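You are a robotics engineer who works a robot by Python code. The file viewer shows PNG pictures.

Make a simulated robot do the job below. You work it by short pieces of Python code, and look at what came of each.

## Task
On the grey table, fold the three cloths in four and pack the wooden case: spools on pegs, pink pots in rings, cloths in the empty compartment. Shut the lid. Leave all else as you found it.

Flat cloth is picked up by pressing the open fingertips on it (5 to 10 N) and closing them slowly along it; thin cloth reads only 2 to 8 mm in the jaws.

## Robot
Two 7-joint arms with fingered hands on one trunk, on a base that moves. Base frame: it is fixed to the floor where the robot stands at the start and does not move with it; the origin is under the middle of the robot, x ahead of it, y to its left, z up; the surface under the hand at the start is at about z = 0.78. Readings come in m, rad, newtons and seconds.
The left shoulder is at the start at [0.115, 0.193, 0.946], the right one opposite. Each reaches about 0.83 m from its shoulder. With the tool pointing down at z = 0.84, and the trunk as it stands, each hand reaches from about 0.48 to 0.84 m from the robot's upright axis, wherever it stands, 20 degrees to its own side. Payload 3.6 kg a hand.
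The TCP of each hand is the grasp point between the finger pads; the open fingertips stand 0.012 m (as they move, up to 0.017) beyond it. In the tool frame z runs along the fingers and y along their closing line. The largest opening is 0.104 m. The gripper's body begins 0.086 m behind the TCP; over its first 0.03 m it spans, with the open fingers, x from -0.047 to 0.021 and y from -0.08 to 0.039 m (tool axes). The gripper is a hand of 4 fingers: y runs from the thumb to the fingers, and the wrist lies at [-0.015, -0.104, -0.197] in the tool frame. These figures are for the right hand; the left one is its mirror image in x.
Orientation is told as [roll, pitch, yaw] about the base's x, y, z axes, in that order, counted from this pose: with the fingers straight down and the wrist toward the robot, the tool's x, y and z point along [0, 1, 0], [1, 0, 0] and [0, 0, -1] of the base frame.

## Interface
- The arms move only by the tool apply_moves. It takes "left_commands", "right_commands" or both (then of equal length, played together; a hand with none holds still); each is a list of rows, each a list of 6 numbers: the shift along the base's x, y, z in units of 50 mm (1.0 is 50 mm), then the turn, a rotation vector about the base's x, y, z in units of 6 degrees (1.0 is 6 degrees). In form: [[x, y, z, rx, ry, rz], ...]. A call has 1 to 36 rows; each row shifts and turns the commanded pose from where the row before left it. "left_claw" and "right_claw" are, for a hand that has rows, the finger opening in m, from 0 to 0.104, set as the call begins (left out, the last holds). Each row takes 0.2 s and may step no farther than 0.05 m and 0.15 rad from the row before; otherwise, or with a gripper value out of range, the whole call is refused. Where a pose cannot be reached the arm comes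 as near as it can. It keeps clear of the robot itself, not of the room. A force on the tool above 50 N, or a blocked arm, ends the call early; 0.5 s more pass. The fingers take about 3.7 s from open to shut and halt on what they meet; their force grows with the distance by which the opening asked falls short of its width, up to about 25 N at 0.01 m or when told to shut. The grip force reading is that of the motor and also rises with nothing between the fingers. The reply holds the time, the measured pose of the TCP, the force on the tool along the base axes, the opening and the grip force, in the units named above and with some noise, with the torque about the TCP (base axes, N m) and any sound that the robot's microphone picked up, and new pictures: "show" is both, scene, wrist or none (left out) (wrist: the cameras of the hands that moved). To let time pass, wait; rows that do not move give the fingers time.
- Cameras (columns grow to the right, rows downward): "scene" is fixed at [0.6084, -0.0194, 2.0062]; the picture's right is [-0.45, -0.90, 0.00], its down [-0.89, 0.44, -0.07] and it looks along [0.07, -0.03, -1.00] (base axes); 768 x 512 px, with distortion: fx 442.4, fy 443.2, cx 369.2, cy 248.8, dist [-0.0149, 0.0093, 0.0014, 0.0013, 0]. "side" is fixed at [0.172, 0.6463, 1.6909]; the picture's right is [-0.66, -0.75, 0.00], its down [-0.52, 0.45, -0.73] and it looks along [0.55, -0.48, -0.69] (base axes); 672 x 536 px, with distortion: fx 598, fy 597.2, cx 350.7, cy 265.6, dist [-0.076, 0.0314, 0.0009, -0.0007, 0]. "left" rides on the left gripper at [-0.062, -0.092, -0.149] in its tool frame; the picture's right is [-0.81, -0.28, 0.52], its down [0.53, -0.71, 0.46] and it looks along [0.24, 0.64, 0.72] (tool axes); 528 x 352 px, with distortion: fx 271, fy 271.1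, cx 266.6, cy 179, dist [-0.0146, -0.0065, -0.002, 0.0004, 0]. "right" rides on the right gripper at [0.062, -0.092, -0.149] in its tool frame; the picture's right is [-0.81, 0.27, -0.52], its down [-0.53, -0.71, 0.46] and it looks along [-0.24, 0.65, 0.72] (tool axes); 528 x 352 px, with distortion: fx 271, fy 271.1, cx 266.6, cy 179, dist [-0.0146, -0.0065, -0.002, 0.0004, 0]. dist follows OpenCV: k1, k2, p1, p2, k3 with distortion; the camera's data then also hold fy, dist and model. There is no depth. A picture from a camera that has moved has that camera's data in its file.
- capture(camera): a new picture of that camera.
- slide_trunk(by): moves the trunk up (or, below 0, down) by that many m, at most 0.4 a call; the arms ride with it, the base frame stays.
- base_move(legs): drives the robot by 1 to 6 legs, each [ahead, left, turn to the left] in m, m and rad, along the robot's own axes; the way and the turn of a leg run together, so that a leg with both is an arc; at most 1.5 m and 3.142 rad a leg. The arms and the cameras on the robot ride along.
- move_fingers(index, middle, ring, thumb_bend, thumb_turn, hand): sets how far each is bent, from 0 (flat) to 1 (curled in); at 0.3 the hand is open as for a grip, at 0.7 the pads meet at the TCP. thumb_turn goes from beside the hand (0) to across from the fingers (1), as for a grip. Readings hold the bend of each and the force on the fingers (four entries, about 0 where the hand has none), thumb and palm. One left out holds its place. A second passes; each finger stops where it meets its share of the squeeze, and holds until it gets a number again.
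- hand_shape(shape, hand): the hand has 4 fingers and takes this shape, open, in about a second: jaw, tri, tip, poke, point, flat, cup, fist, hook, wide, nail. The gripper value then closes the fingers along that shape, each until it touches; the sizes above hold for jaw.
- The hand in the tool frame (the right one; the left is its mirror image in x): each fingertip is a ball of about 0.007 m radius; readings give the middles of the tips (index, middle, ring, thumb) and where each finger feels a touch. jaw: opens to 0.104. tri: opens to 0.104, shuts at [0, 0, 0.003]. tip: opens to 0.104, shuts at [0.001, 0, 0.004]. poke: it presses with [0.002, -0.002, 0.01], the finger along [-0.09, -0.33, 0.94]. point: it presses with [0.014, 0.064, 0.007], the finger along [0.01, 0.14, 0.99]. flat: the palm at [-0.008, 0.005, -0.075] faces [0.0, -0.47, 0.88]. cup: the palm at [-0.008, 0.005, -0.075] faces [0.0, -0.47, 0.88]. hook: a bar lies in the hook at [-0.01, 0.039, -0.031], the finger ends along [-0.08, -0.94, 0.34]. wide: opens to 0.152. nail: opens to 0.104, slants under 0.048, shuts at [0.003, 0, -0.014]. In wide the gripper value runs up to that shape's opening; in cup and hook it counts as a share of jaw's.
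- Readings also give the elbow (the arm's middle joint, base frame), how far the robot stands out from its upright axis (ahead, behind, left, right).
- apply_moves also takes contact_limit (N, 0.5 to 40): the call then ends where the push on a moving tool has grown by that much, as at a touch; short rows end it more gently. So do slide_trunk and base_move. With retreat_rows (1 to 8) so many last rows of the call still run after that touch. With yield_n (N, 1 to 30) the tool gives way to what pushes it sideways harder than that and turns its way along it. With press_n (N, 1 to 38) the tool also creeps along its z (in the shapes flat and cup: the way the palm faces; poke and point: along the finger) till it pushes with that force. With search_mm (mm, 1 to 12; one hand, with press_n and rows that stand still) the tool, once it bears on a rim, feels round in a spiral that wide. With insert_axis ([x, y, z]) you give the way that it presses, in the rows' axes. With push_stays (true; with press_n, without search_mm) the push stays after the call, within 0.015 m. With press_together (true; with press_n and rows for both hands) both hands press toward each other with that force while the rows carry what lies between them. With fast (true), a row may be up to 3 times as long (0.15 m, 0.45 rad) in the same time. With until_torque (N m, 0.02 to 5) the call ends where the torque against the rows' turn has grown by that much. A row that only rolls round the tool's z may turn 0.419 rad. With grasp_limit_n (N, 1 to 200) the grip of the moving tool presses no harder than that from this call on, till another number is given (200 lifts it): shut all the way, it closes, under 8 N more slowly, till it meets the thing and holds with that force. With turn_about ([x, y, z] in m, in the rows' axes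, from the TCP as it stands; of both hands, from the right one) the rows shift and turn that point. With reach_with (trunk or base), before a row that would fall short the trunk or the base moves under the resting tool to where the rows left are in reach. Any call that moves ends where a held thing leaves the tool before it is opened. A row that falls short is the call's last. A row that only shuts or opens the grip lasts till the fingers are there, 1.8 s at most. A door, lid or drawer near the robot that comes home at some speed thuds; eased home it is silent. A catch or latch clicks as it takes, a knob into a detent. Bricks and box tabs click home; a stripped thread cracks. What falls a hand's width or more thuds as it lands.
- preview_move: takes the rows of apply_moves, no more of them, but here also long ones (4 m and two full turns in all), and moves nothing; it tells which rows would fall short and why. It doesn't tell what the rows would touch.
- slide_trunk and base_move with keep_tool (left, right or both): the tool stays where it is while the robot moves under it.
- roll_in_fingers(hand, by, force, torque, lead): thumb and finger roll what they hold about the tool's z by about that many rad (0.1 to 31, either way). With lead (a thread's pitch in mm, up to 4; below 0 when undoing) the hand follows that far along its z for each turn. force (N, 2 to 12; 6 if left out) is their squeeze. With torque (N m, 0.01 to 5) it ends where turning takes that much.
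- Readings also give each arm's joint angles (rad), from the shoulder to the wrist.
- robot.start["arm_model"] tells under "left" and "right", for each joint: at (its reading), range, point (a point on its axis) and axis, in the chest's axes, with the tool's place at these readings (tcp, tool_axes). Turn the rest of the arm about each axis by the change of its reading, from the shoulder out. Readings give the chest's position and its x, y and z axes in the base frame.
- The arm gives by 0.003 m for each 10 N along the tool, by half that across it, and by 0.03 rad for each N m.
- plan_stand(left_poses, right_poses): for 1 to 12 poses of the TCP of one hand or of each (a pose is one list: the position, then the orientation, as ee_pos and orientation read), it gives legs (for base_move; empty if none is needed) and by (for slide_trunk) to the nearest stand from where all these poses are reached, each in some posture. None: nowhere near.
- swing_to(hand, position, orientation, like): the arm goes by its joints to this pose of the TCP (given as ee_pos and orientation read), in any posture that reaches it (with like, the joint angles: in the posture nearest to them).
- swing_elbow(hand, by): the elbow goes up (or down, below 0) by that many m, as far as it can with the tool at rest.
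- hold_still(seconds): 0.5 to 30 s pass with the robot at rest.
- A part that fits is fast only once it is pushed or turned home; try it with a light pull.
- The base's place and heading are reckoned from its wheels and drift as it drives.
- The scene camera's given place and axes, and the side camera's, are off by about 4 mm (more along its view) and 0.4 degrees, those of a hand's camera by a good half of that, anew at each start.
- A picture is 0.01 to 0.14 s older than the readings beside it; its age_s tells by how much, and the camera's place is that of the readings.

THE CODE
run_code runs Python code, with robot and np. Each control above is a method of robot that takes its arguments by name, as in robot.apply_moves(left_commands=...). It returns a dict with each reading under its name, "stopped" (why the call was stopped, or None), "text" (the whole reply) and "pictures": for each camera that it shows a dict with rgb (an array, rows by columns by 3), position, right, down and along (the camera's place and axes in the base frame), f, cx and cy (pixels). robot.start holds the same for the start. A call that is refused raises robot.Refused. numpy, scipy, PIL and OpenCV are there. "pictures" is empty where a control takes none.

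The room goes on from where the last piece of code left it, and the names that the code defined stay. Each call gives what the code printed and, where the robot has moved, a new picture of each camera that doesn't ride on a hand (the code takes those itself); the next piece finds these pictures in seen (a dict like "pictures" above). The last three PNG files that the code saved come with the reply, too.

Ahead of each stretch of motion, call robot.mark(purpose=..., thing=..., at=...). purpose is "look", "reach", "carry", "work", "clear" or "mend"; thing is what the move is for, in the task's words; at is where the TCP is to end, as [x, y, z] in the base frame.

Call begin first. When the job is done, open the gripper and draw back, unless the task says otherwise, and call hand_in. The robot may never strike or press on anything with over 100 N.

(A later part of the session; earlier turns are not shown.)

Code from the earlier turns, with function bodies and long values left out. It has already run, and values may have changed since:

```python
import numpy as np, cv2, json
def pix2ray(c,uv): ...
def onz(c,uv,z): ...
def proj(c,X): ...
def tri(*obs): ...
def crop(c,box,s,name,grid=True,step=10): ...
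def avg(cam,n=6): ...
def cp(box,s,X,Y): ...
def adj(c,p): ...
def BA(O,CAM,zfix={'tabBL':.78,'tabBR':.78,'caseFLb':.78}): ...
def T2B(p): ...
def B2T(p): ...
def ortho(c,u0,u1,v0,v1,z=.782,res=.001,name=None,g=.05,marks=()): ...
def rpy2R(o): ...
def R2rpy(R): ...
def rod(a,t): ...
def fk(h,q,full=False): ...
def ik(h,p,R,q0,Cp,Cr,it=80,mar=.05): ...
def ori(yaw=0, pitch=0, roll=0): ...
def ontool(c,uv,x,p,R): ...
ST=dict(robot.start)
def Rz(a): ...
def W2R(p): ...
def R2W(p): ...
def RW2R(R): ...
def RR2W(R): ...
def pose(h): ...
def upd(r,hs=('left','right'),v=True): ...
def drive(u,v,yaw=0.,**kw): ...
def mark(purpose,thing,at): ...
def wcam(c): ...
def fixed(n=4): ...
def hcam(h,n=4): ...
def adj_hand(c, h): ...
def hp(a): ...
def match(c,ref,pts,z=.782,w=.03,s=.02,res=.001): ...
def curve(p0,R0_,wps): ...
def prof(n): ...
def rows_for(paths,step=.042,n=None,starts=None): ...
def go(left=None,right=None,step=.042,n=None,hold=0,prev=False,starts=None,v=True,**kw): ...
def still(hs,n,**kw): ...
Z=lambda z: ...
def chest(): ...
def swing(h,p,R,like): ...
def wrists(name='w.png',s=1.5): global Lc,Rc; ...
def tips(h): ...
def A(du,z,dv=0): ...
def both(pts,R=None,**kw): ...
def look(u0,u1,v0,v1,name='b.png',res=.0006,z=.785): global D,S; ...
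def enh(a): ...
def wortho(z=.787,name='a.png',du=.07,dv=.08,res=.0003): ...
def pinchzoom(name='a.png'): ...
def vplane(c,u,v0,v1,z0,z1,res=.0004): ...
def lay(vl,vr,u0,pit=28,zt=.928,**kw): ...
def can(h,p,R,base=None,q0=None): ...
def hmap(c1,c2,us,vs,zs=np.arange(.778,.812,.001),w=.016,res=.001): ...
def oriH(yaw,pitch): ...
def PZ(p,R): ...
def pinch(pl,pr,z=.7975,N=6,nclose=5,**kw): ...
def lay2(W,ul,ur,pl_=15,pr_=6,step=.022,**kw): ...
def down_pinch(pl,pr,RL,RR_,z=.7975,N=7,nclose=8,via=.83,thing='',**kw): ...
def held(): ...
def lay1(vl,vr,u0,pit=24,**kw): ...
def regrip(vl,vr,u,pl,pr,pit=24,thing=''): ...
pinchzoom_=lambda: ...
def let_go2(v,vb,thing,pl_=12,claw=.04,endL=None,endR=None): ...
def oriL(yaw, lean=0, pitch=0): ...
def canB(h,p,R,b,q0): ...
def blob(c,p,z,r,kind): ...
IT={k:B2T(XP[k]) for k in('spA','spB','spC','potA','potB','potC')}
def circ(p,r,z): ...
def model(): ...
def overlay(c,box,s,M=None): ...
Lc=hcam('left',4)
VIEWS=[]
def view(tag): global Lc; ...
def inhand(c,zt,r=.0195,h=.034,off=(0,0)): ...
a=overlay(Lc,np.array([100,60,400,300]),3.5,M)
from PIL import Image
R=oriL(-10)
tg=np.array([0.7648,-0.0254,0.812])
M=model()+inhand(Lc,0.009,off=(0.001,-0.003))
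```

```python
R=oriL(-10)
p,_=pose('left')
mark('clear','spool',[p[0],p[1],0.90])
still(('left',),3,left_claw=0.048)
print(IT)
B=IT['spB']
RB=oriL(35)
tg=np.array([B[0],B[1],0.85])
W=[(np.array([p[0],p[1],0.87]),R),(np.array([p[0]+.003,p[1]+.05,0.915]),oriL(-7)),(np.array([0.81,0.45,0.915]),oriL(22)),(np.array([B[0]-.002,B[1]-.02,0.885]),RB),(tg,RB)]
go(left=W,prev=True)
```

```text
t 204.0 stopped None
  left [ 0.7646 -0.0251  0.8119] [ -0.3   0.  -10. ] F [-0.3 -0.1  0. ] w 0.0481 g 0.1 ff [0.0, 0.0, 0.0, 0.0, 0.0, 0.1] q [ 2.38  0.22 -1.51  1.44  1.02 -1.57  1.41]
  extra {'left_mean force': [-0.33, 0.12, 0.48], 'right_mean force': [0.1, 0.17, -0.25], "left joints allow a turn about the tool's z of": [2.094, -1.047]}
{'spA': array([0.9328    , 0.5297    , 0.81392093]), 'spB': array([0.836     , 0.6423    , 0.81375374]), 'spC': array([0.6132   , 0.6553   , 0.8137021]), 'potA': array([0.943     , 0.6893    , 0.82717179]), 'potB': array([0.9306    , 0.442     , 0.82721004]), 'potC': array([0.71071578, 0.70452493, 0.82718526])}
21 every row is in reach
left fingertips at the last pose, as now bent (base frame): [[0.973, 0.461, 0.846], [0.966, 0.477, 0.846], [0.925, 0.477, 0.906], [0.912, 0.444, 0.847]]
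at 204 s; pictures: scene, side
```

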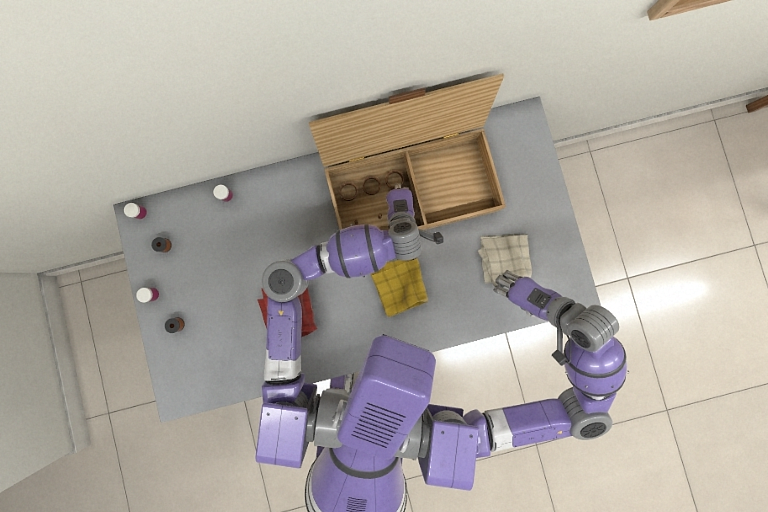

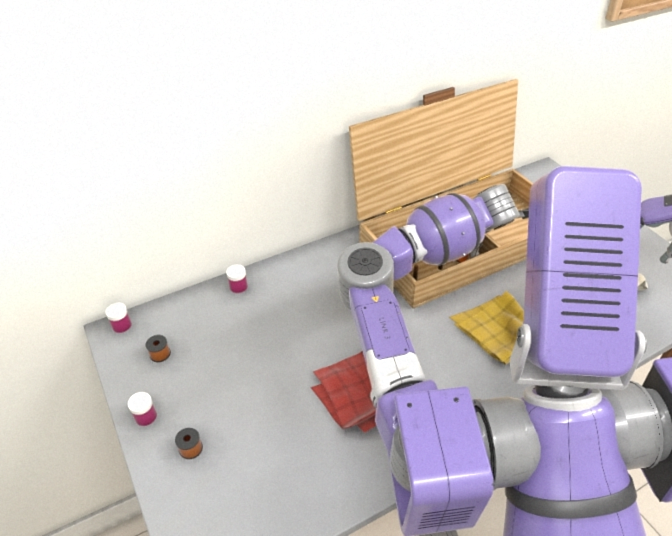

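```python
f,L=curve(*pose('left'),W)
P,_=f(prof(21));print(P.round(4))
```

```text
[[ 0.7646 -0.0251  0.8119]
 [ 0.7646 -0.0252  0.8299]
 [ 0.7646 -0.0253  0.864 ]
 [ 0.7655 -0.0081  0.8985]
 [ 0.7677  0.0274  0.915 ]
 [ 0.7707  0.0673  0.915 ]
 [ 0.774   0.1073  0.915 ]
 [ 0.7776  0.1472  0.915 ]
 [ 0.7814  0.1872  0.915 ]
 [ 0.7854  0.2271  0.915 ]
 [ 0.7895  0.2669  0.915 ]
 [ 0.7937  0.3068  0.915 ]
 [ 0.7981  0.3467  0.915 ]
 [ 0.8026  0.3865  0.915 ]
 [ 0.8072  0.4263  0.915 ]
 [ 0.812   0.4661  0.9147]
 [ 0.8175  0.5058  0.9122]
 [ 0.8233  0.5451  0.9072]
 [ 0.829   0.584   0.8991]
 [ 0.8339  0.6213  0.8855]
 [ 0.8355  0.637   0.863 ]
 [ 0.836   0.6423  0.85  ]]
at 204 s; pictures: none, as the robot has not moved
```

```python
mark('reach','spool',[B[0],B[1],0.805])
go(left=W,left_claw=0.052)
view('spB_hover')
Image.fromarray(overlay(Lc,np.array([150,100,420,350]),3.5)).save('a.png')
Image.fromarray(Lc['rgb']).save('b.png')
```

```text
t 208.6 stopped None
  left [0.8352 0.6421 0.8502] [ 0.   0.1 34.7] F [-0.4 -0.1 -0.2] w 0.0517 g 0.0 ff [0.0, 0.0, 0.0, 0.0, 0.0, 0.1] q [ 2.43  1.63 -1.38  1.59  1.05 -1.51  0.89]
  extra {"left joints allow a turn about the tool's z of": [1.745, -1.745]}
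at 209 s; pictures: scene, side, a.png, b.png
```

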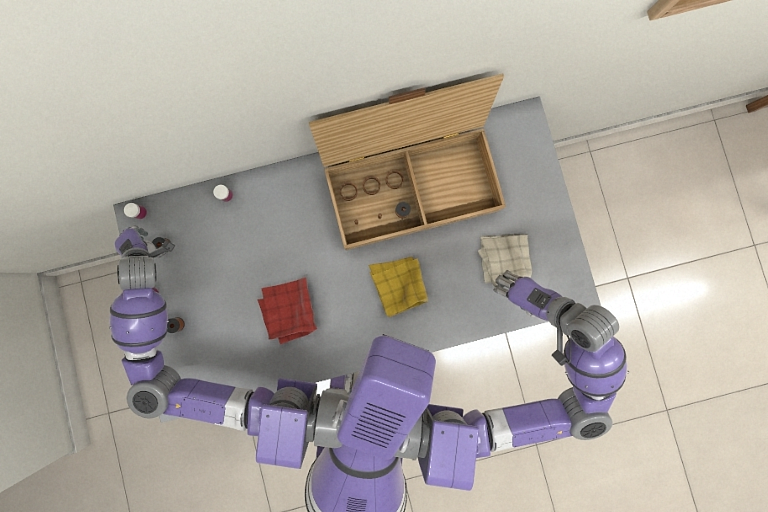

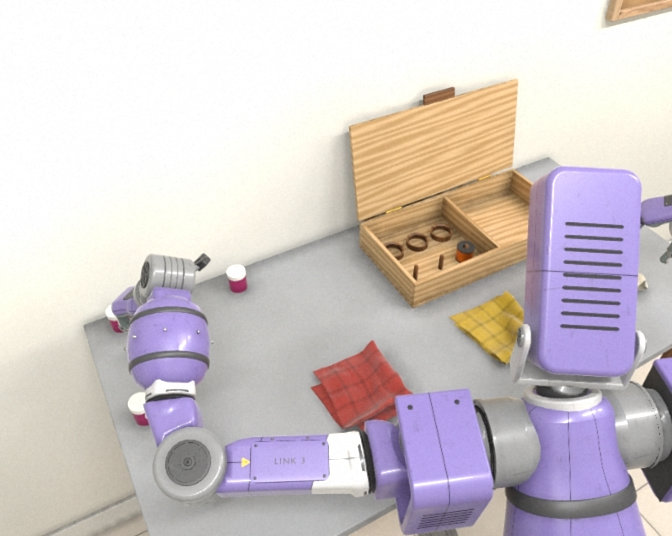

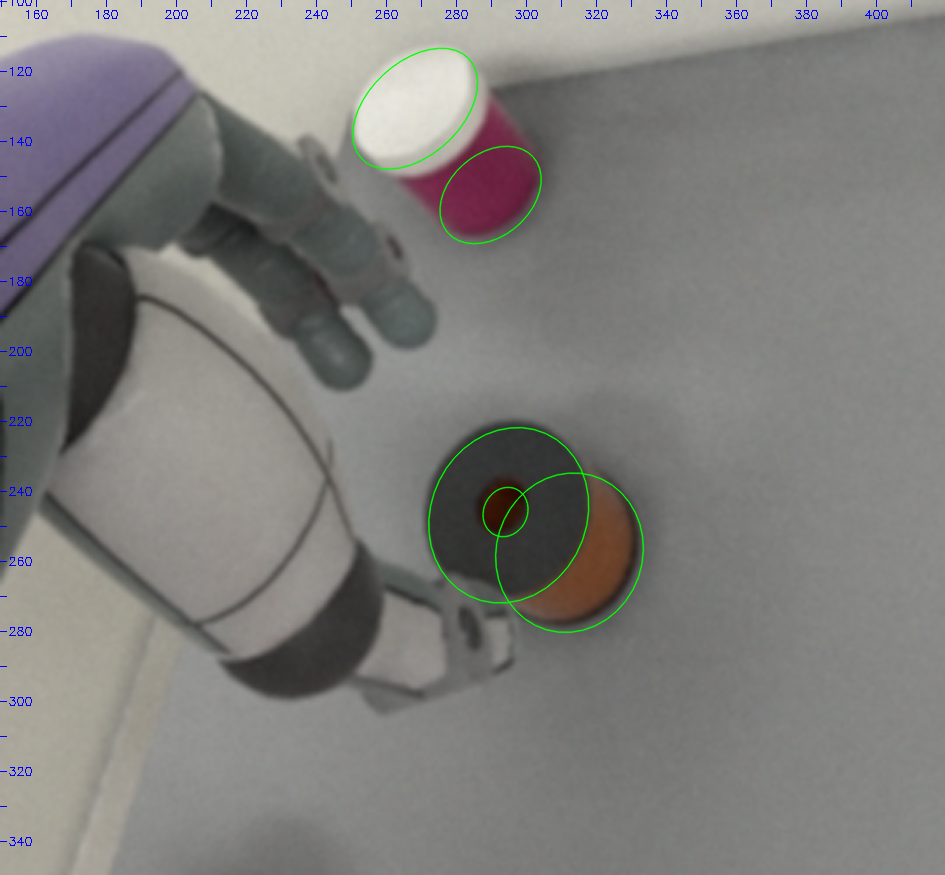

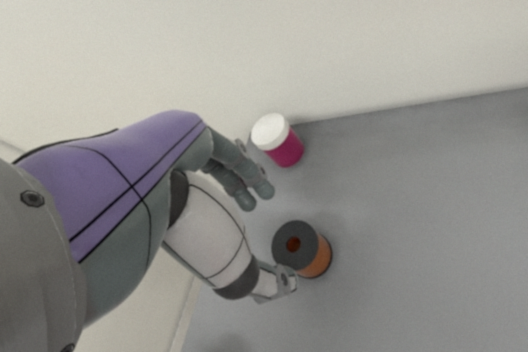

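```python
c=B2T(onz(Lc,np.array([293.3,243.8]),0.814));print(c)
c=np.ravel(c)
tg=np.array([c[0],c[1],0.805])
mark('reach','spool',tg)
go(left=[(np.array([c[0],c[1],0.835]),RB),(tg,RB)],step=.02)
still(('left',),4,left_claw=0.,grasp_limit_n=9)
view('spB_grip')
Image.fromarray(overlay(Lc,np.array([150,100,420,350]),3.5,inhand(Lc,0.814-pose('left')[0][2],off=(0.001,-0.003)))).save('a.png')
```

```text
[0.83742353 0.64311907 0.814     ]
t 209.9 stopped None
  left [0.8381 0.6433 0.8047] [ 0.3 -0.4 35.2] F [-0.3 -0.2 -0.1] w 0.0517 g 0.1 ff [0.0, 0.1, 0.1, 0.0, 0.1, 0.0] q [ 2.34  1.66 -1.45  1.63  1.04 -1.38  0.97]
  extra {"left joints allow a turn about the tool's z of": [1.745, -1.92]}
t 212.2 stopped None
  left [0.838  0.6434 0.8046] [ 0.3 -0.4 35.2] F [-0.1  0.2  0. ] w 0.031 g 6.1 ff [3.0, 2.5, 0.0, 0.1, 5.5, 0.1] q [ 2.34  1.66 -1.45  1.63  1.04 -1.38  0.97]
  extra {'left_mean force': [-0.19, 0.04, 0.0], 'left_touch': [[-0.0078, 0.0142, 0.004], [0.007, 0.0124, 0.0047], None, [-0.0011, -0.0231, 0.0037]], 'right_mean force': [0.07, 0.27, -0.4], "left joints allow a turn about the tool's z of": [1.745, -1.92]}
at 212 s; pictures: scene, side, a.png
```

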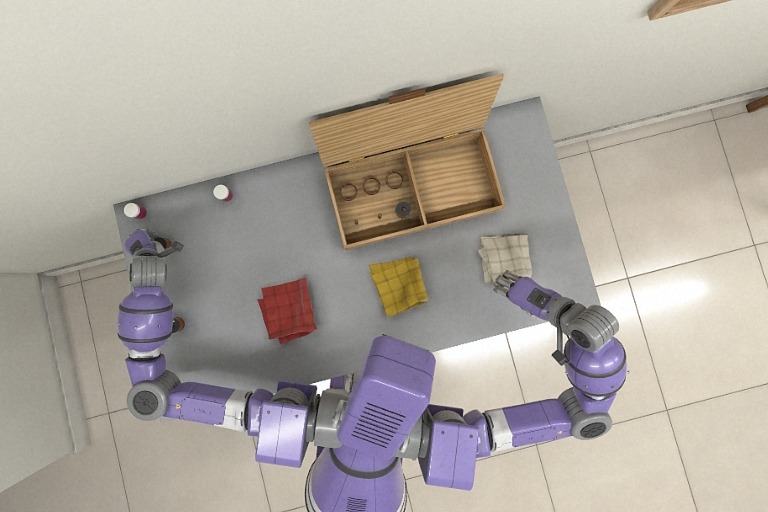

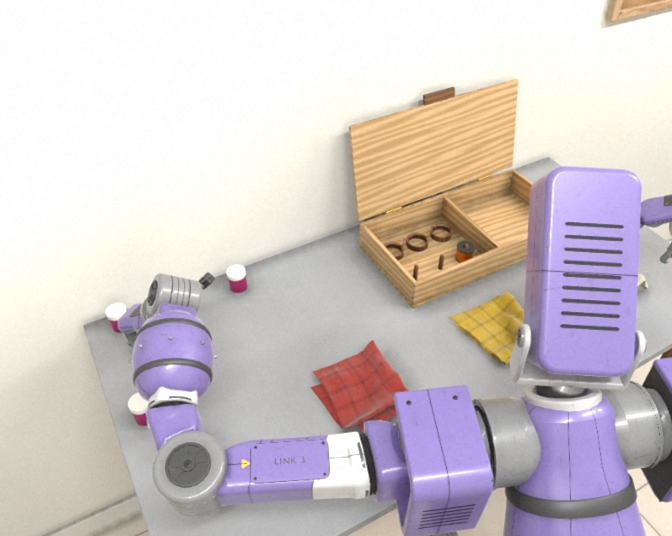

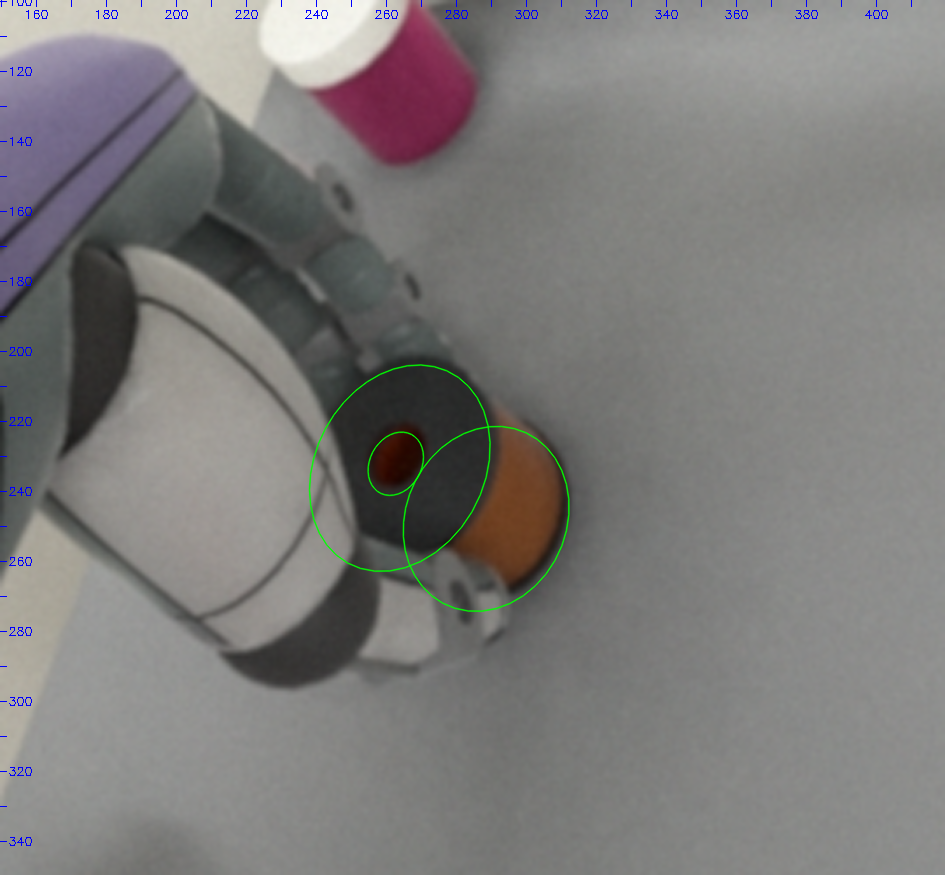

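```python
p,_=pose('left')
R=oriL(-10)
tg=np.array([0.765,0.041,0.872])
mark('carry','spool',[0.765,0.041,0.812])
W=[(np.array([p[0],p[1],0.845]),RB),(np.array([0.825,0.56,0.905]),oriL(30)),(np.array([0.775,0.16,0.912]),oriL(-3)),(np.array([0.7655,0.052,0.90]),R),(tg,R)]
go(left=W)
view('spB_peg')
M=model()+inhand(Lc,0.0094,off=(0.001,-0.003))
Image.fromarray(overlay(Lc,np.array([150,100,420,350]),3.5,M)).save('a.png')
```

```text
t 216.5 stopped None
  left [0.7645 0.0408 0.8722] [ -0.1   0.2 -10.2] F [-0.3  0.  -1.2] w 0.0295 g 9.3 ff [4.2, 3.7, 0.0, 0.0, 7.7, 0.0] q [ 2.49  0.42 -1.46  1.62  1.14 -1.65  1.37]
  extra {'left_touch': [[-0.0077, 0.0152, 0.0038], [0.007, 0.0132, 0.0043], None, [-0.0013, -0.0235, 0.0035]], "left joints allow a turn about the tool's z of": [2.269, -1.571]}
at 217 s; pictures: scene, side, a.png
```

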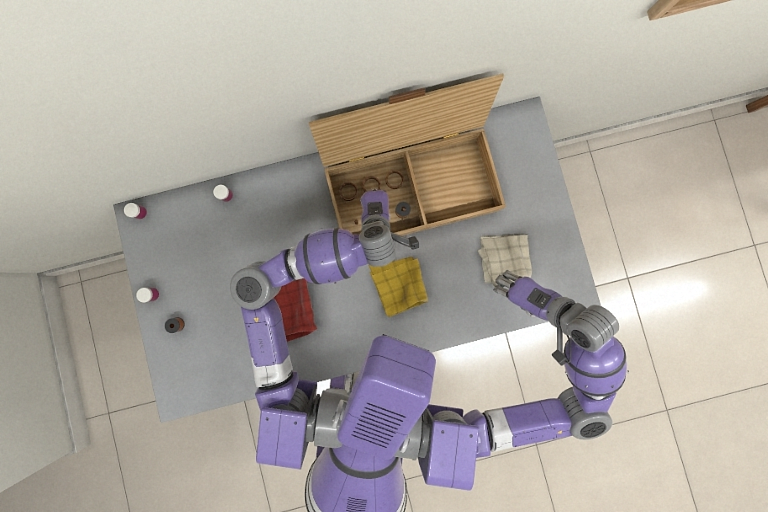

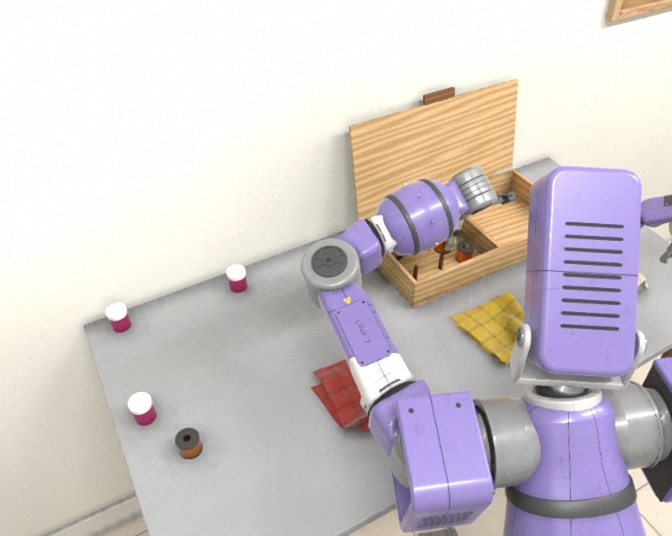

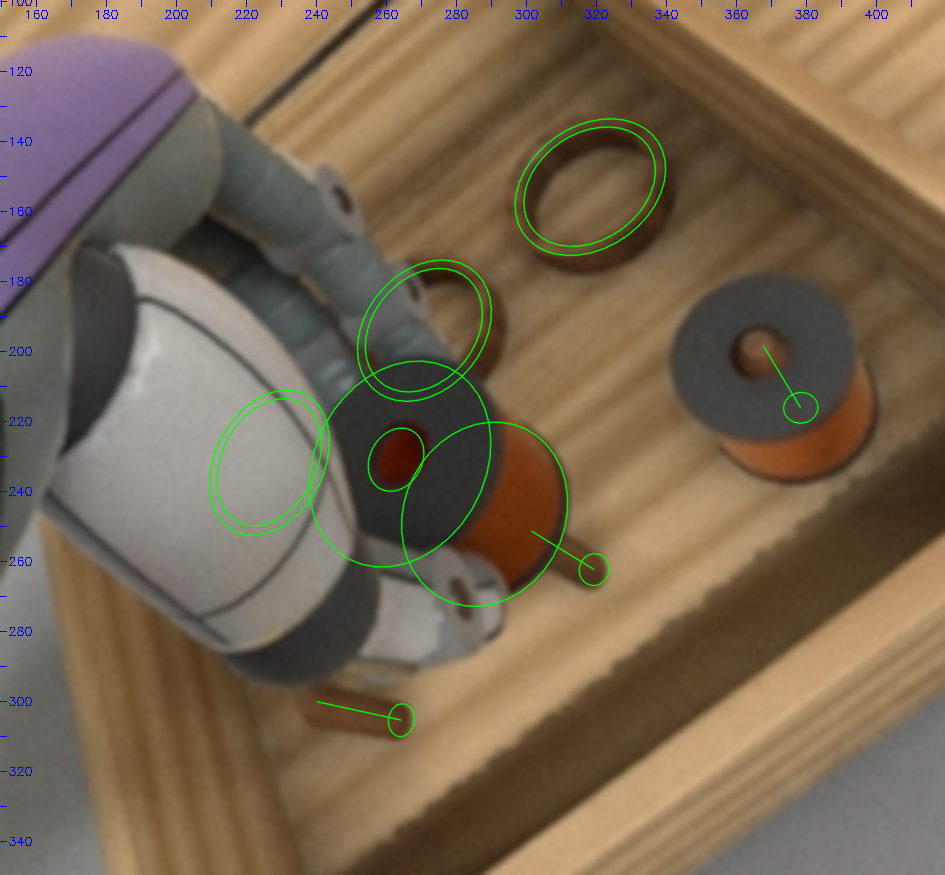

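```python
p,_=pose('left')
s=np.ravel(B2T(onz(Lc,np.array([264.3,229.5]),p[2]+0.0094)));g=np.ravel(B2T(onz(Lc,np.array([317.5,262.8]),0.788)));g3=np.ravel(B2T(onz(Lc,np.array([366.6,198.6]),0.824)))
print(s,g,g3, s-p)
tg=np.array([p[0],p[1],0.812])+np.r_[(g-s)[:2],0]
print(tg)
```

```text
[0.76161777 0.04084841 0.8816    ] [0.76239278 0.04188108 0.788     ] [ 0.76286968 -0.02482341  0.824     ] [-0.0029041   0.00009012  0.0094    ]
[0.76529689 0.04179096 0.812     ]
at 217 s; pictures: none, as the robot has not moved
```

```python
tg=np.array([0.7652,0.0416,0.8115])
mark('carry','spool',tg)
r=go(left=[(np.array([tg[0],tg[1],0.86]),R),(tg,R)],step=.006,contact_limit=6)
view('spB_seat')
Image.fromarray(overlay(Lc,np.array([150,100,420,350]),3.5,model())).save('a.png')
```

```text
t 219.6 stopped None
  left [0.7656 0.0414 0.8124] [-0.2 -0.3 -9.7] F [-0.7 -0.1  2. ] w 0.0301 g 9.2 ff [5.0, 2.8, 0.1, 0.0, 8.3, 0.0] q [ 2.4   0.44 -1.52  1.69  1.04 -1.58  1.45]
  extra {'left_touch': [[-0.0084, 0.0147, 0.0047], [0.0075, 0.0126, 0.0037], None, [-0.0009, -0.0227, 0.0036]], "left joints allow a turn about the tool's z of": [2.443, -1.571]}
at 220 s; pictures: scene, side, a.png
```

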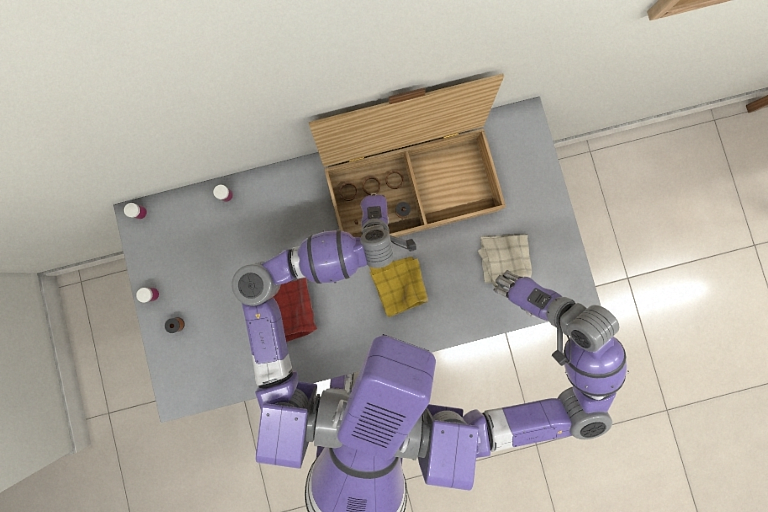

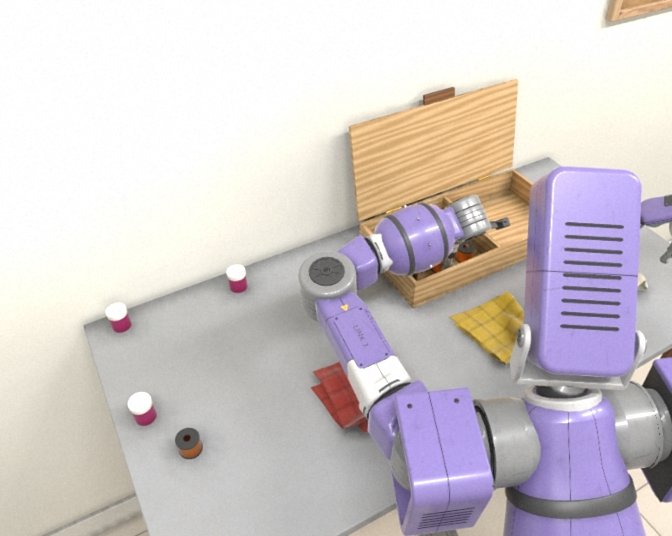

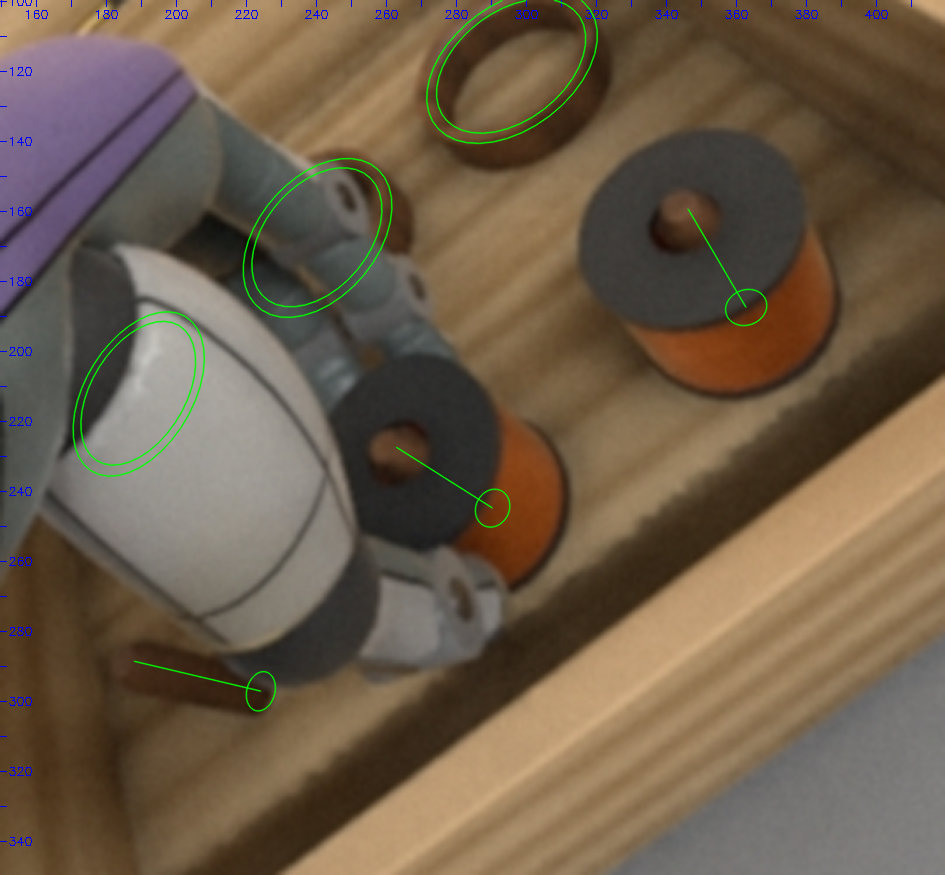

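```python
p,_=pose('left')
mark('clear','spool',[p[0],p[1],0.90])
still(('left',),3,left_claw=0.048)
C=IT['spC'];RC=oriL(30)
tg=np.array([C[0],C[1],0.85])
W=[(np.array([p[0],p[1],0.87]),R),(np.array([p[0]-.005,p[1]+.05,0.912]),oriL(-7)),(np.array([0.66,0.47,0.91]),oriL(20)),(np.array([C[0]+.003,C[1]-.02,0.885]),RC),(tg,RC)]
r=go(left=W,prev=True)
if 'every row is in reach' in r['text']:
    mark('reach','spool',[C[0],C[1],0.805])
    go(left=W,left_claw=0.052)
    view('spC_hover')
    Image.fromarray(overlay(Lc,np.array([150,100,420,350]),3.5)).save('a.png')
```

```text
t 221.2 stopped None
  left [0.7656 0.0415 0.8113] [-0.2 -0.2 -9.7] F [-0.4 -0.1 -0.1] w 0.0472 g 0.1 ff [0.0, 0.0, 0.1, 0.0, 0.0, 0.1] q [ 2.4   0.44 -1.52  1.69  1.04 -1.58  1.45]
  extra {'left_mean force': [-0.33, 0.0, 0.57], 'right_mean force': [-0.02, 0.13, -0.58], "left joints allow a turn about the tool's z of": [2.443, -1.571]}
20 every row is in reach
left fingertips at the last pose, as now bent (base frame): [[0.759, 0.516, 0.846], [0.753, 0.533, 0.846], [0.712, 0.537, 0.906], [0.696, 0.505, 0.847]]
t 225.7 stopped None
  left [0.6132 0.6548 0.8501] [-0.1  0.1 29.6] F [-0.2  0.1  0. ] w 0.0508 g 0.0 ff [0.0, 0.1, 0.1, 0.0, 0.0, 0.0] q [ 2.44  2.34 -1.23  2.26  1.31 -1.53  0.76]
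  extra {"left joints allow a turn about the tool's z of": [3.491, -2.967]}
at 226 s; pictures: scene, side, a.png
```

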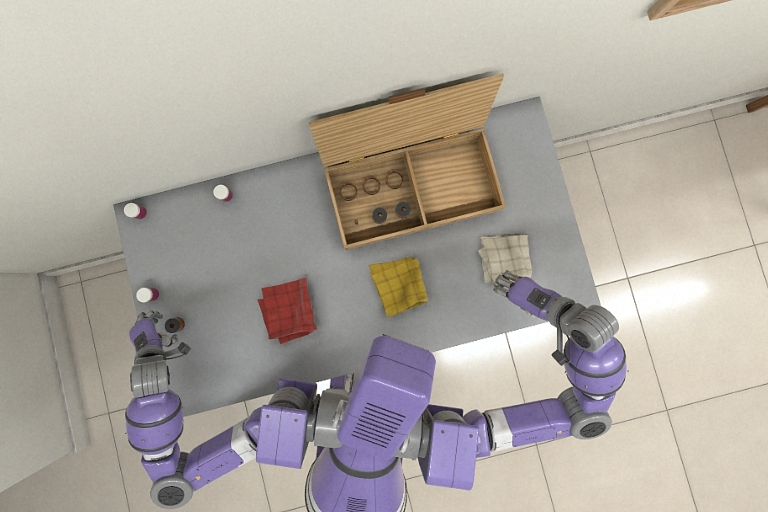

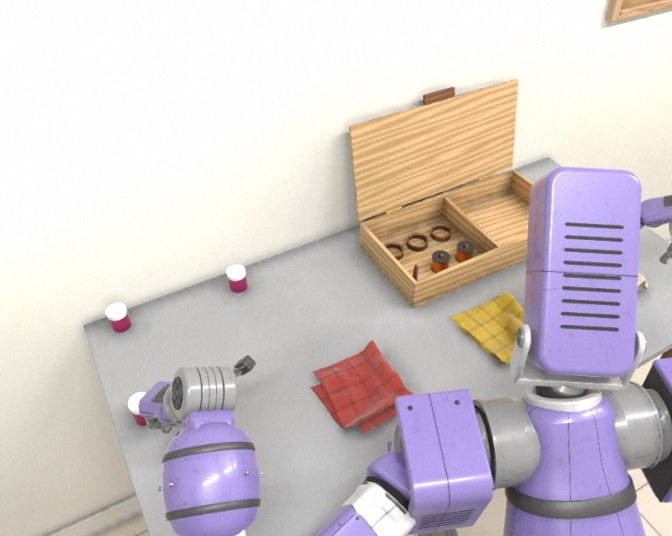

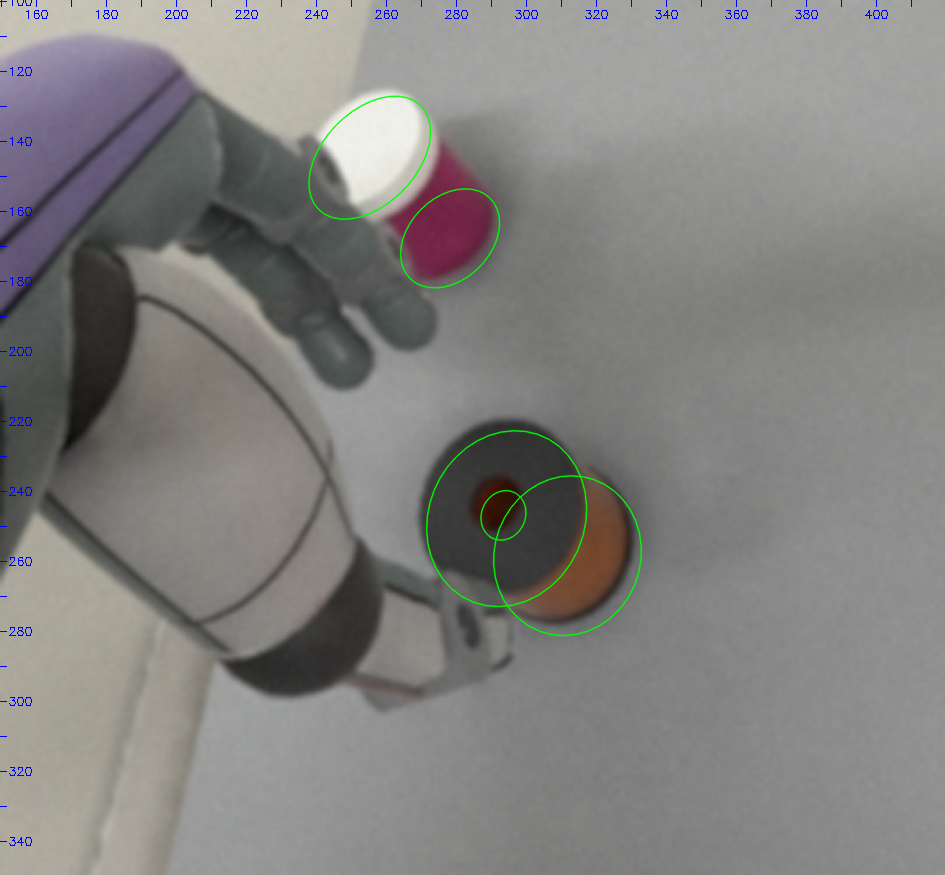

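```python
c=np.ravel(B2T(onz(Lc,np.array([291.6,243.2]),0.814)));print(c)
tg=np.array([c[0],c[1],0.805])
mark('reach','spool',tg)
go(left=[(np.array([c[0],c[1],0.835]),RC),(tg,RC)],step=.02)
still(('left',),4,left_claw=0.,grasp_limit_n=9)
view('spC_grip')
a1=overlay(Lc,np.array([200,170,340,300]),3.5,inhand(Lc,0.814-pose('left')[0][2],off=(0.001,-0.003)))
p,_=pose('left')
R=oriL(-25)
off=R@np.array([0.0003,-0.003,0])
t1=np.array([0.7625,0.1073,0])-off*[1,1,0];print(t1)
tg=t1+Z(0.872)
W=[(np.array([p[0],p[1],0.85]),RC),(np.array([0.635,0.57,0.905]),oriL(22)),(np.array([0.745,0.20,0.915]),oriL(-18)),(t1+[0,.01,.905],R),(tg,R)]
r=go(left=W,prev=True)
if 'every row is in reach' in r['text'] and 0.026<ST['left_width']<0.036:
    mark('carry','spool',t1+Z(.812))
    go(left=W)
    view('spC_peg')
    M=model()+inhand(Lc,0.0094,off=(0.001,-0.003))
    Image.fromarray(overlay(Lc,np.array([150,100,420,350]),3.5,M)).save('a.png')
Image.fromarray(a1).save('b.png')
```

```text
[0.61590392 0.65712074 0.814     ]
t 227.0 stopped None
  left [0.6157 0.6575 0.8047] [ 0.3  0.  30.1] F [-0.2 -0.  -0.1] w 0.0508 g 0.2 ff [0.0, 0.0, 0.0, 0.0, 0.0, 0.0] q [ 2.45  2.39 -1.4   2.3   1.2  -1.42  0.79]
  extra {"left joints allow a turn about the tool's z of": [3.665, -2.967]}
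t 229.3 stopped None
  left [0.6157 0.6574 0.8047] [ 0.3  0.  30.1] F [-0.2  0.3 -0.2] w 0.0304 g 6.5 ff [3.6, 2.7, 0.1, 0.1, 5.9, 0.0] q [ 2.45  2.39 -1.4   2.3   1.2  -1.42  0.79]
  extra {'left_mean force': [-0.2, 0.21, -0.07], 'left_touch': [[-0.0071, 0.0161, 0.0039], [0.0057, 0.0141, 0.0038], None, [-0.0006, -0.0231, 0.0025]], 'right_mean force': [-0.01, 0.29, -0.46], "left joints allow a turn about the tool's z of": [3.665, -2.967]}
[0.76509214 0.10576025 0.        ]
18 every row is in reach
left fingertips at the last pose, as now bent (base frame): [[0.773, -0.074, 0.868], [0.781, -0.057, 0.868], [0.772, -0.03, 0.935], [0.739, -0.037, 0.869]]
t 233.9 stopped None
  left [0.7646 0.106  0.8721] [  0.1  -0.1 -25.1] F [-0.4  0.2 -1.2] w 0.0317 g 9.0 ff [5.1, 3.2, 0.0, 0.0, 8.4, 0.0] q [ 2.25  0.64 -1.13  1.84  1.07 -1.68  1.01]
  extra {'left_touch': [[-0.0082, 0.0161, 0.0046], [0.0059, 0.0139, 0.0033], None, [0.0002, -0.0221, 0.0036]], "left joints allow a turn about the tool's z of": [2.269, -2.094]}
at 234 s; pictures: scene, side, a.png, b.png
```

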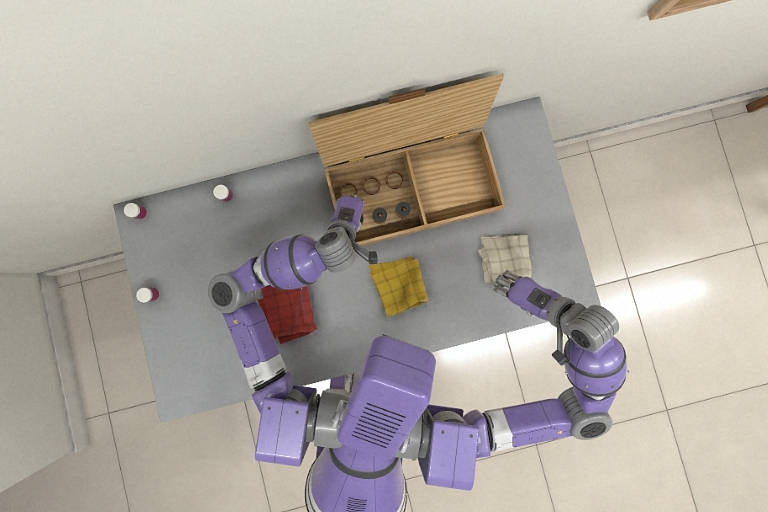

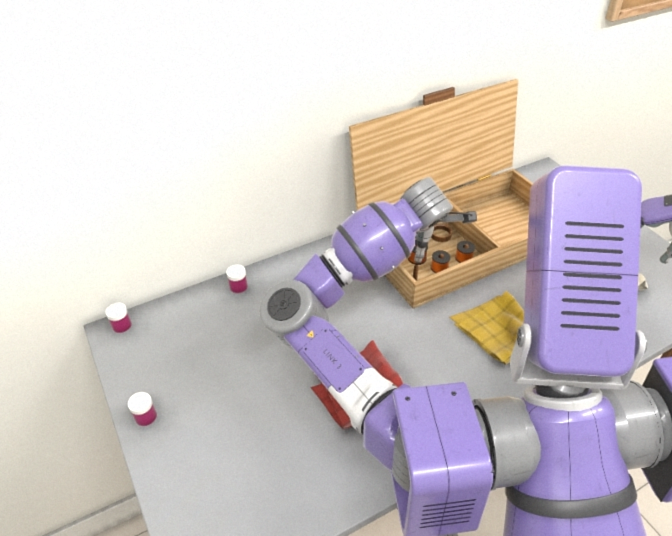

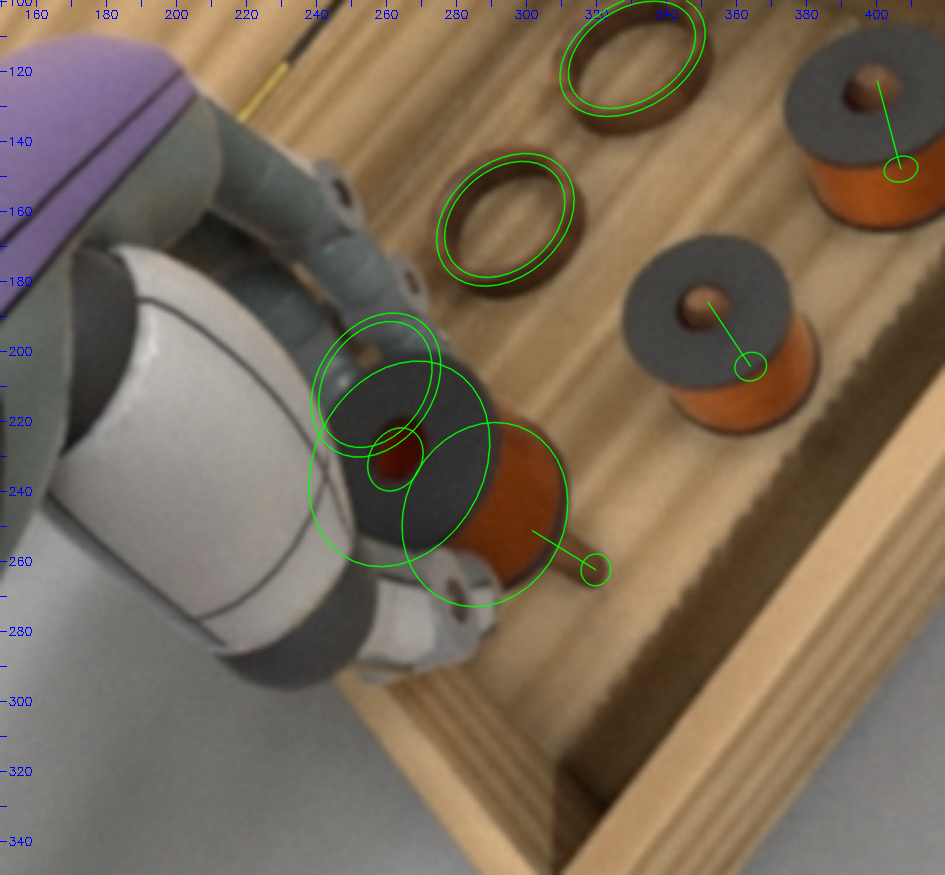

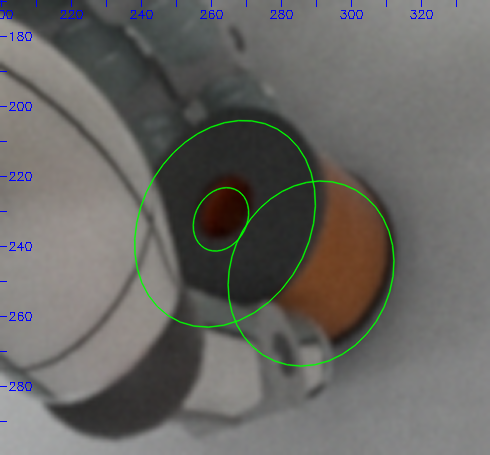

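```python
p,_=pose('left')
s=np.ravel(B2T(onz(Lc,np.array([263.6,227.8]),p[2]+0.0094)));g=np.ravel(B2T(onz(Lc,np.array([318.3,262.3]),0.788)))
print(s,g)
tg=np.array([p[0],p[1],0.8115])+np.r_[(g-s)[:2],0];print(tg)
assert np.linalg.norm((g-s)[:2])<.003
mark('carry','spool',tg)
r=go(left=[(np.array([tg[0],tg[1],0.86]),R),(tg,R)],step=.006,contact_limit=6)
view('spC_seat')
Image.fromarray(overlay(Lc,np.array([150,100,420,350]),3.5,model())).save('a.png')
```

```text
[0.76290855 0.10627204 0.8815    ] [0.76296629 0.10683351 0.788     ]
[0.76461865 0.1065324  0.8115    ]
t 236.9 stopped None
  left [0.765  0.1064 0.8122] [  0.1  -0.2 -25.1] F [-0.3  0.4  0.7] w 0.0319 g 8.6 ff [5.2, 3.0, 0.0, 0.0, 8.6, 0.1] q [ 2.14  0.68 -1.19  1.9   0.97 -1.58  1.06]
  extra {'left_touch': [[-0.008, 0.016, 0.0043], [0.0071, 0.0125, 0.0041], None, [-0.0002, -0.0234, 0.0035]], "left joints allow a turn about the tool's z of": [2.443, -2.443]}
at 237 s; pictures: scene, side, a.png
```

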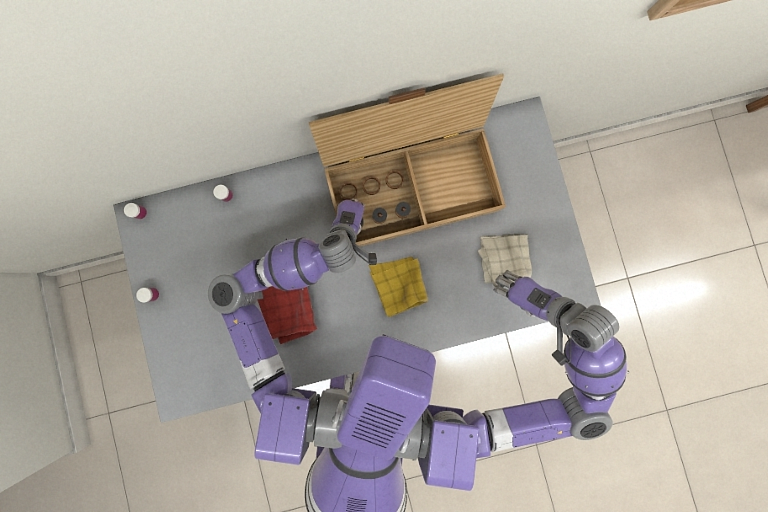

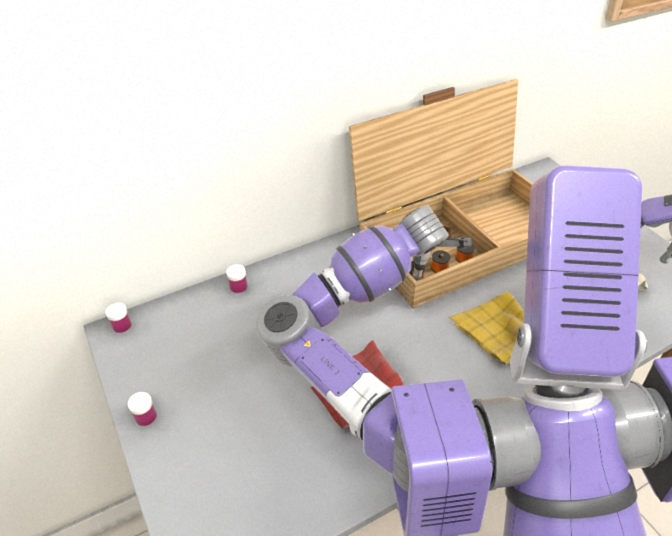

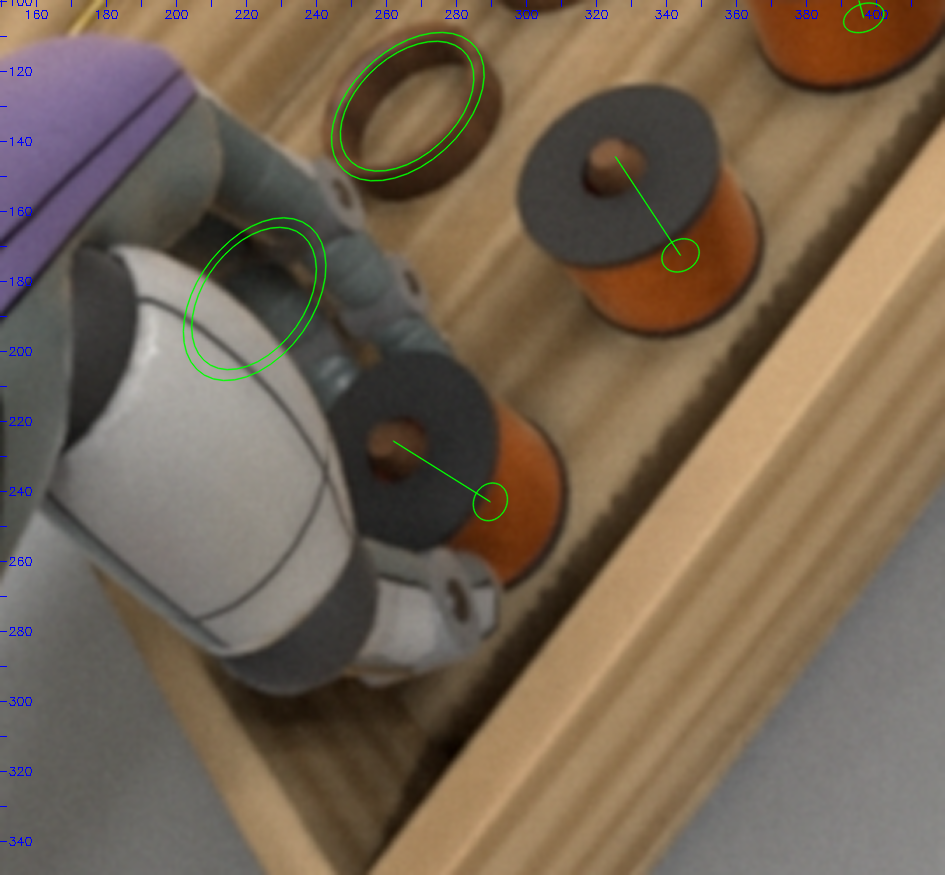

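```python
def ray_tool(V,uv):
    tag,c,(p,R),dr,ft=V
    a=np.ravel(B2T(onz(c,np.array(uv,float),0.7)));o=np.ravel(B2T(c['position']))
    o=R.T@(o-p);a=R.T@(a-p);d=(a-o)/np.linalg.norm(a-o);return o,d
V=[v for v in VIEWS if v[0]=='spC_hover'][0]
print(V[4])
for nm,uv in [('tip centre',(266,190.5)),('tip out',(274.9,191.4)),('dip',(264.3,169)),('pip',(246,151)),('pip2',(238.6,139.1)),('mcp',(209,127)),('pipjoint',(241.5,148))]:
    o,d=ray_tool(V,uv)
    print(nm,[ (o+d*(x-o[0])/d[0]).round(4) for x in(-0.016,-0.009)], d.round(2))
```

```text
[[-0.0088  0.0334  0.0036]
 [ 0.0083  0.0322  0.0038]
 [ 0.0252 -0.0073 -0.0561]
 [ 0.0004 -0.0342  0.003 ]]
tip centre [array([-0.016 ,  0.0131, -0.0232]), array([-0.009 ,  0.0292, -0.0038])] [0.27 0.62 0.74]
tip out [array([-0.016 ,  0.0216, -0.0069]), array([-0.009,  0.039,  0.015])] [0.24 0.6  0.76]
dip [array([-0.016 ,  0.0414, -0.0107]), array([-0.009 ,  0.0619,  0.0106])] [0.23 0.67 0.7 ]
pip [array([-0.016 ,  0.0432, -0.0332]), array([-0.009 ,  0.0639, -0.0154])] [0.25 0.73 0.63]
pip2 [array([-0.016 ,  0.051 , -0.0388]), array([-0.009 ,  0.0729, -0.0219])] [0.25 0.77 0.59]
mcp [array([-0.016 ,  0.0305, -0.0728]), array([-0.009 ,  0.0493, -0.061 ])] [0.3  0.81 0.5 ]
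pipjoint [array([-0.016 ,  0.0414, -0.039 ]), array([-0.009 ,  0.0619, -0.0221])] [0.26 0.75 0.62]
at 237 s; pictures: none, as the robot has not moved
```

```python
Rc=hcam('right',4)
Image.fromarray(cv2.resize(Rc['rgb'],None,fx=2,fy=2,interpolation=cv2.INTER_CUBIC)).save('a.png')
S,D=fixed(4)
crop(S,(470,250,560,330),10,'b.png')
print(pose('right'),ST['right_fingertips'])
print(proj(Rc,T2B(tips('left'))))
```

```text
(array([ 0.47379749, -0.20648086,  0.9502    ]), array([[-0.62249429,  0.7826238 ,  0.00092473],
       [ 0.78261412,  0.62249176, -0.00437547],
       [-0.00399998, -0.002     , -0.99999   ]])) [[0.0059, 0.0349, 0.0038], [-0.0107, 0.0349, 0.0036], [-0.0285, 0.0361, 0.0004], [0.0, -0.0358, 0.0026]]
[[270.10362478  68.53417252]
 [267.64066931  61.82232706]
 [276.33878835  23.08080351]
 [248.28047294  55.09484148]]
at 237 s; pictures: a.png, b.png
```

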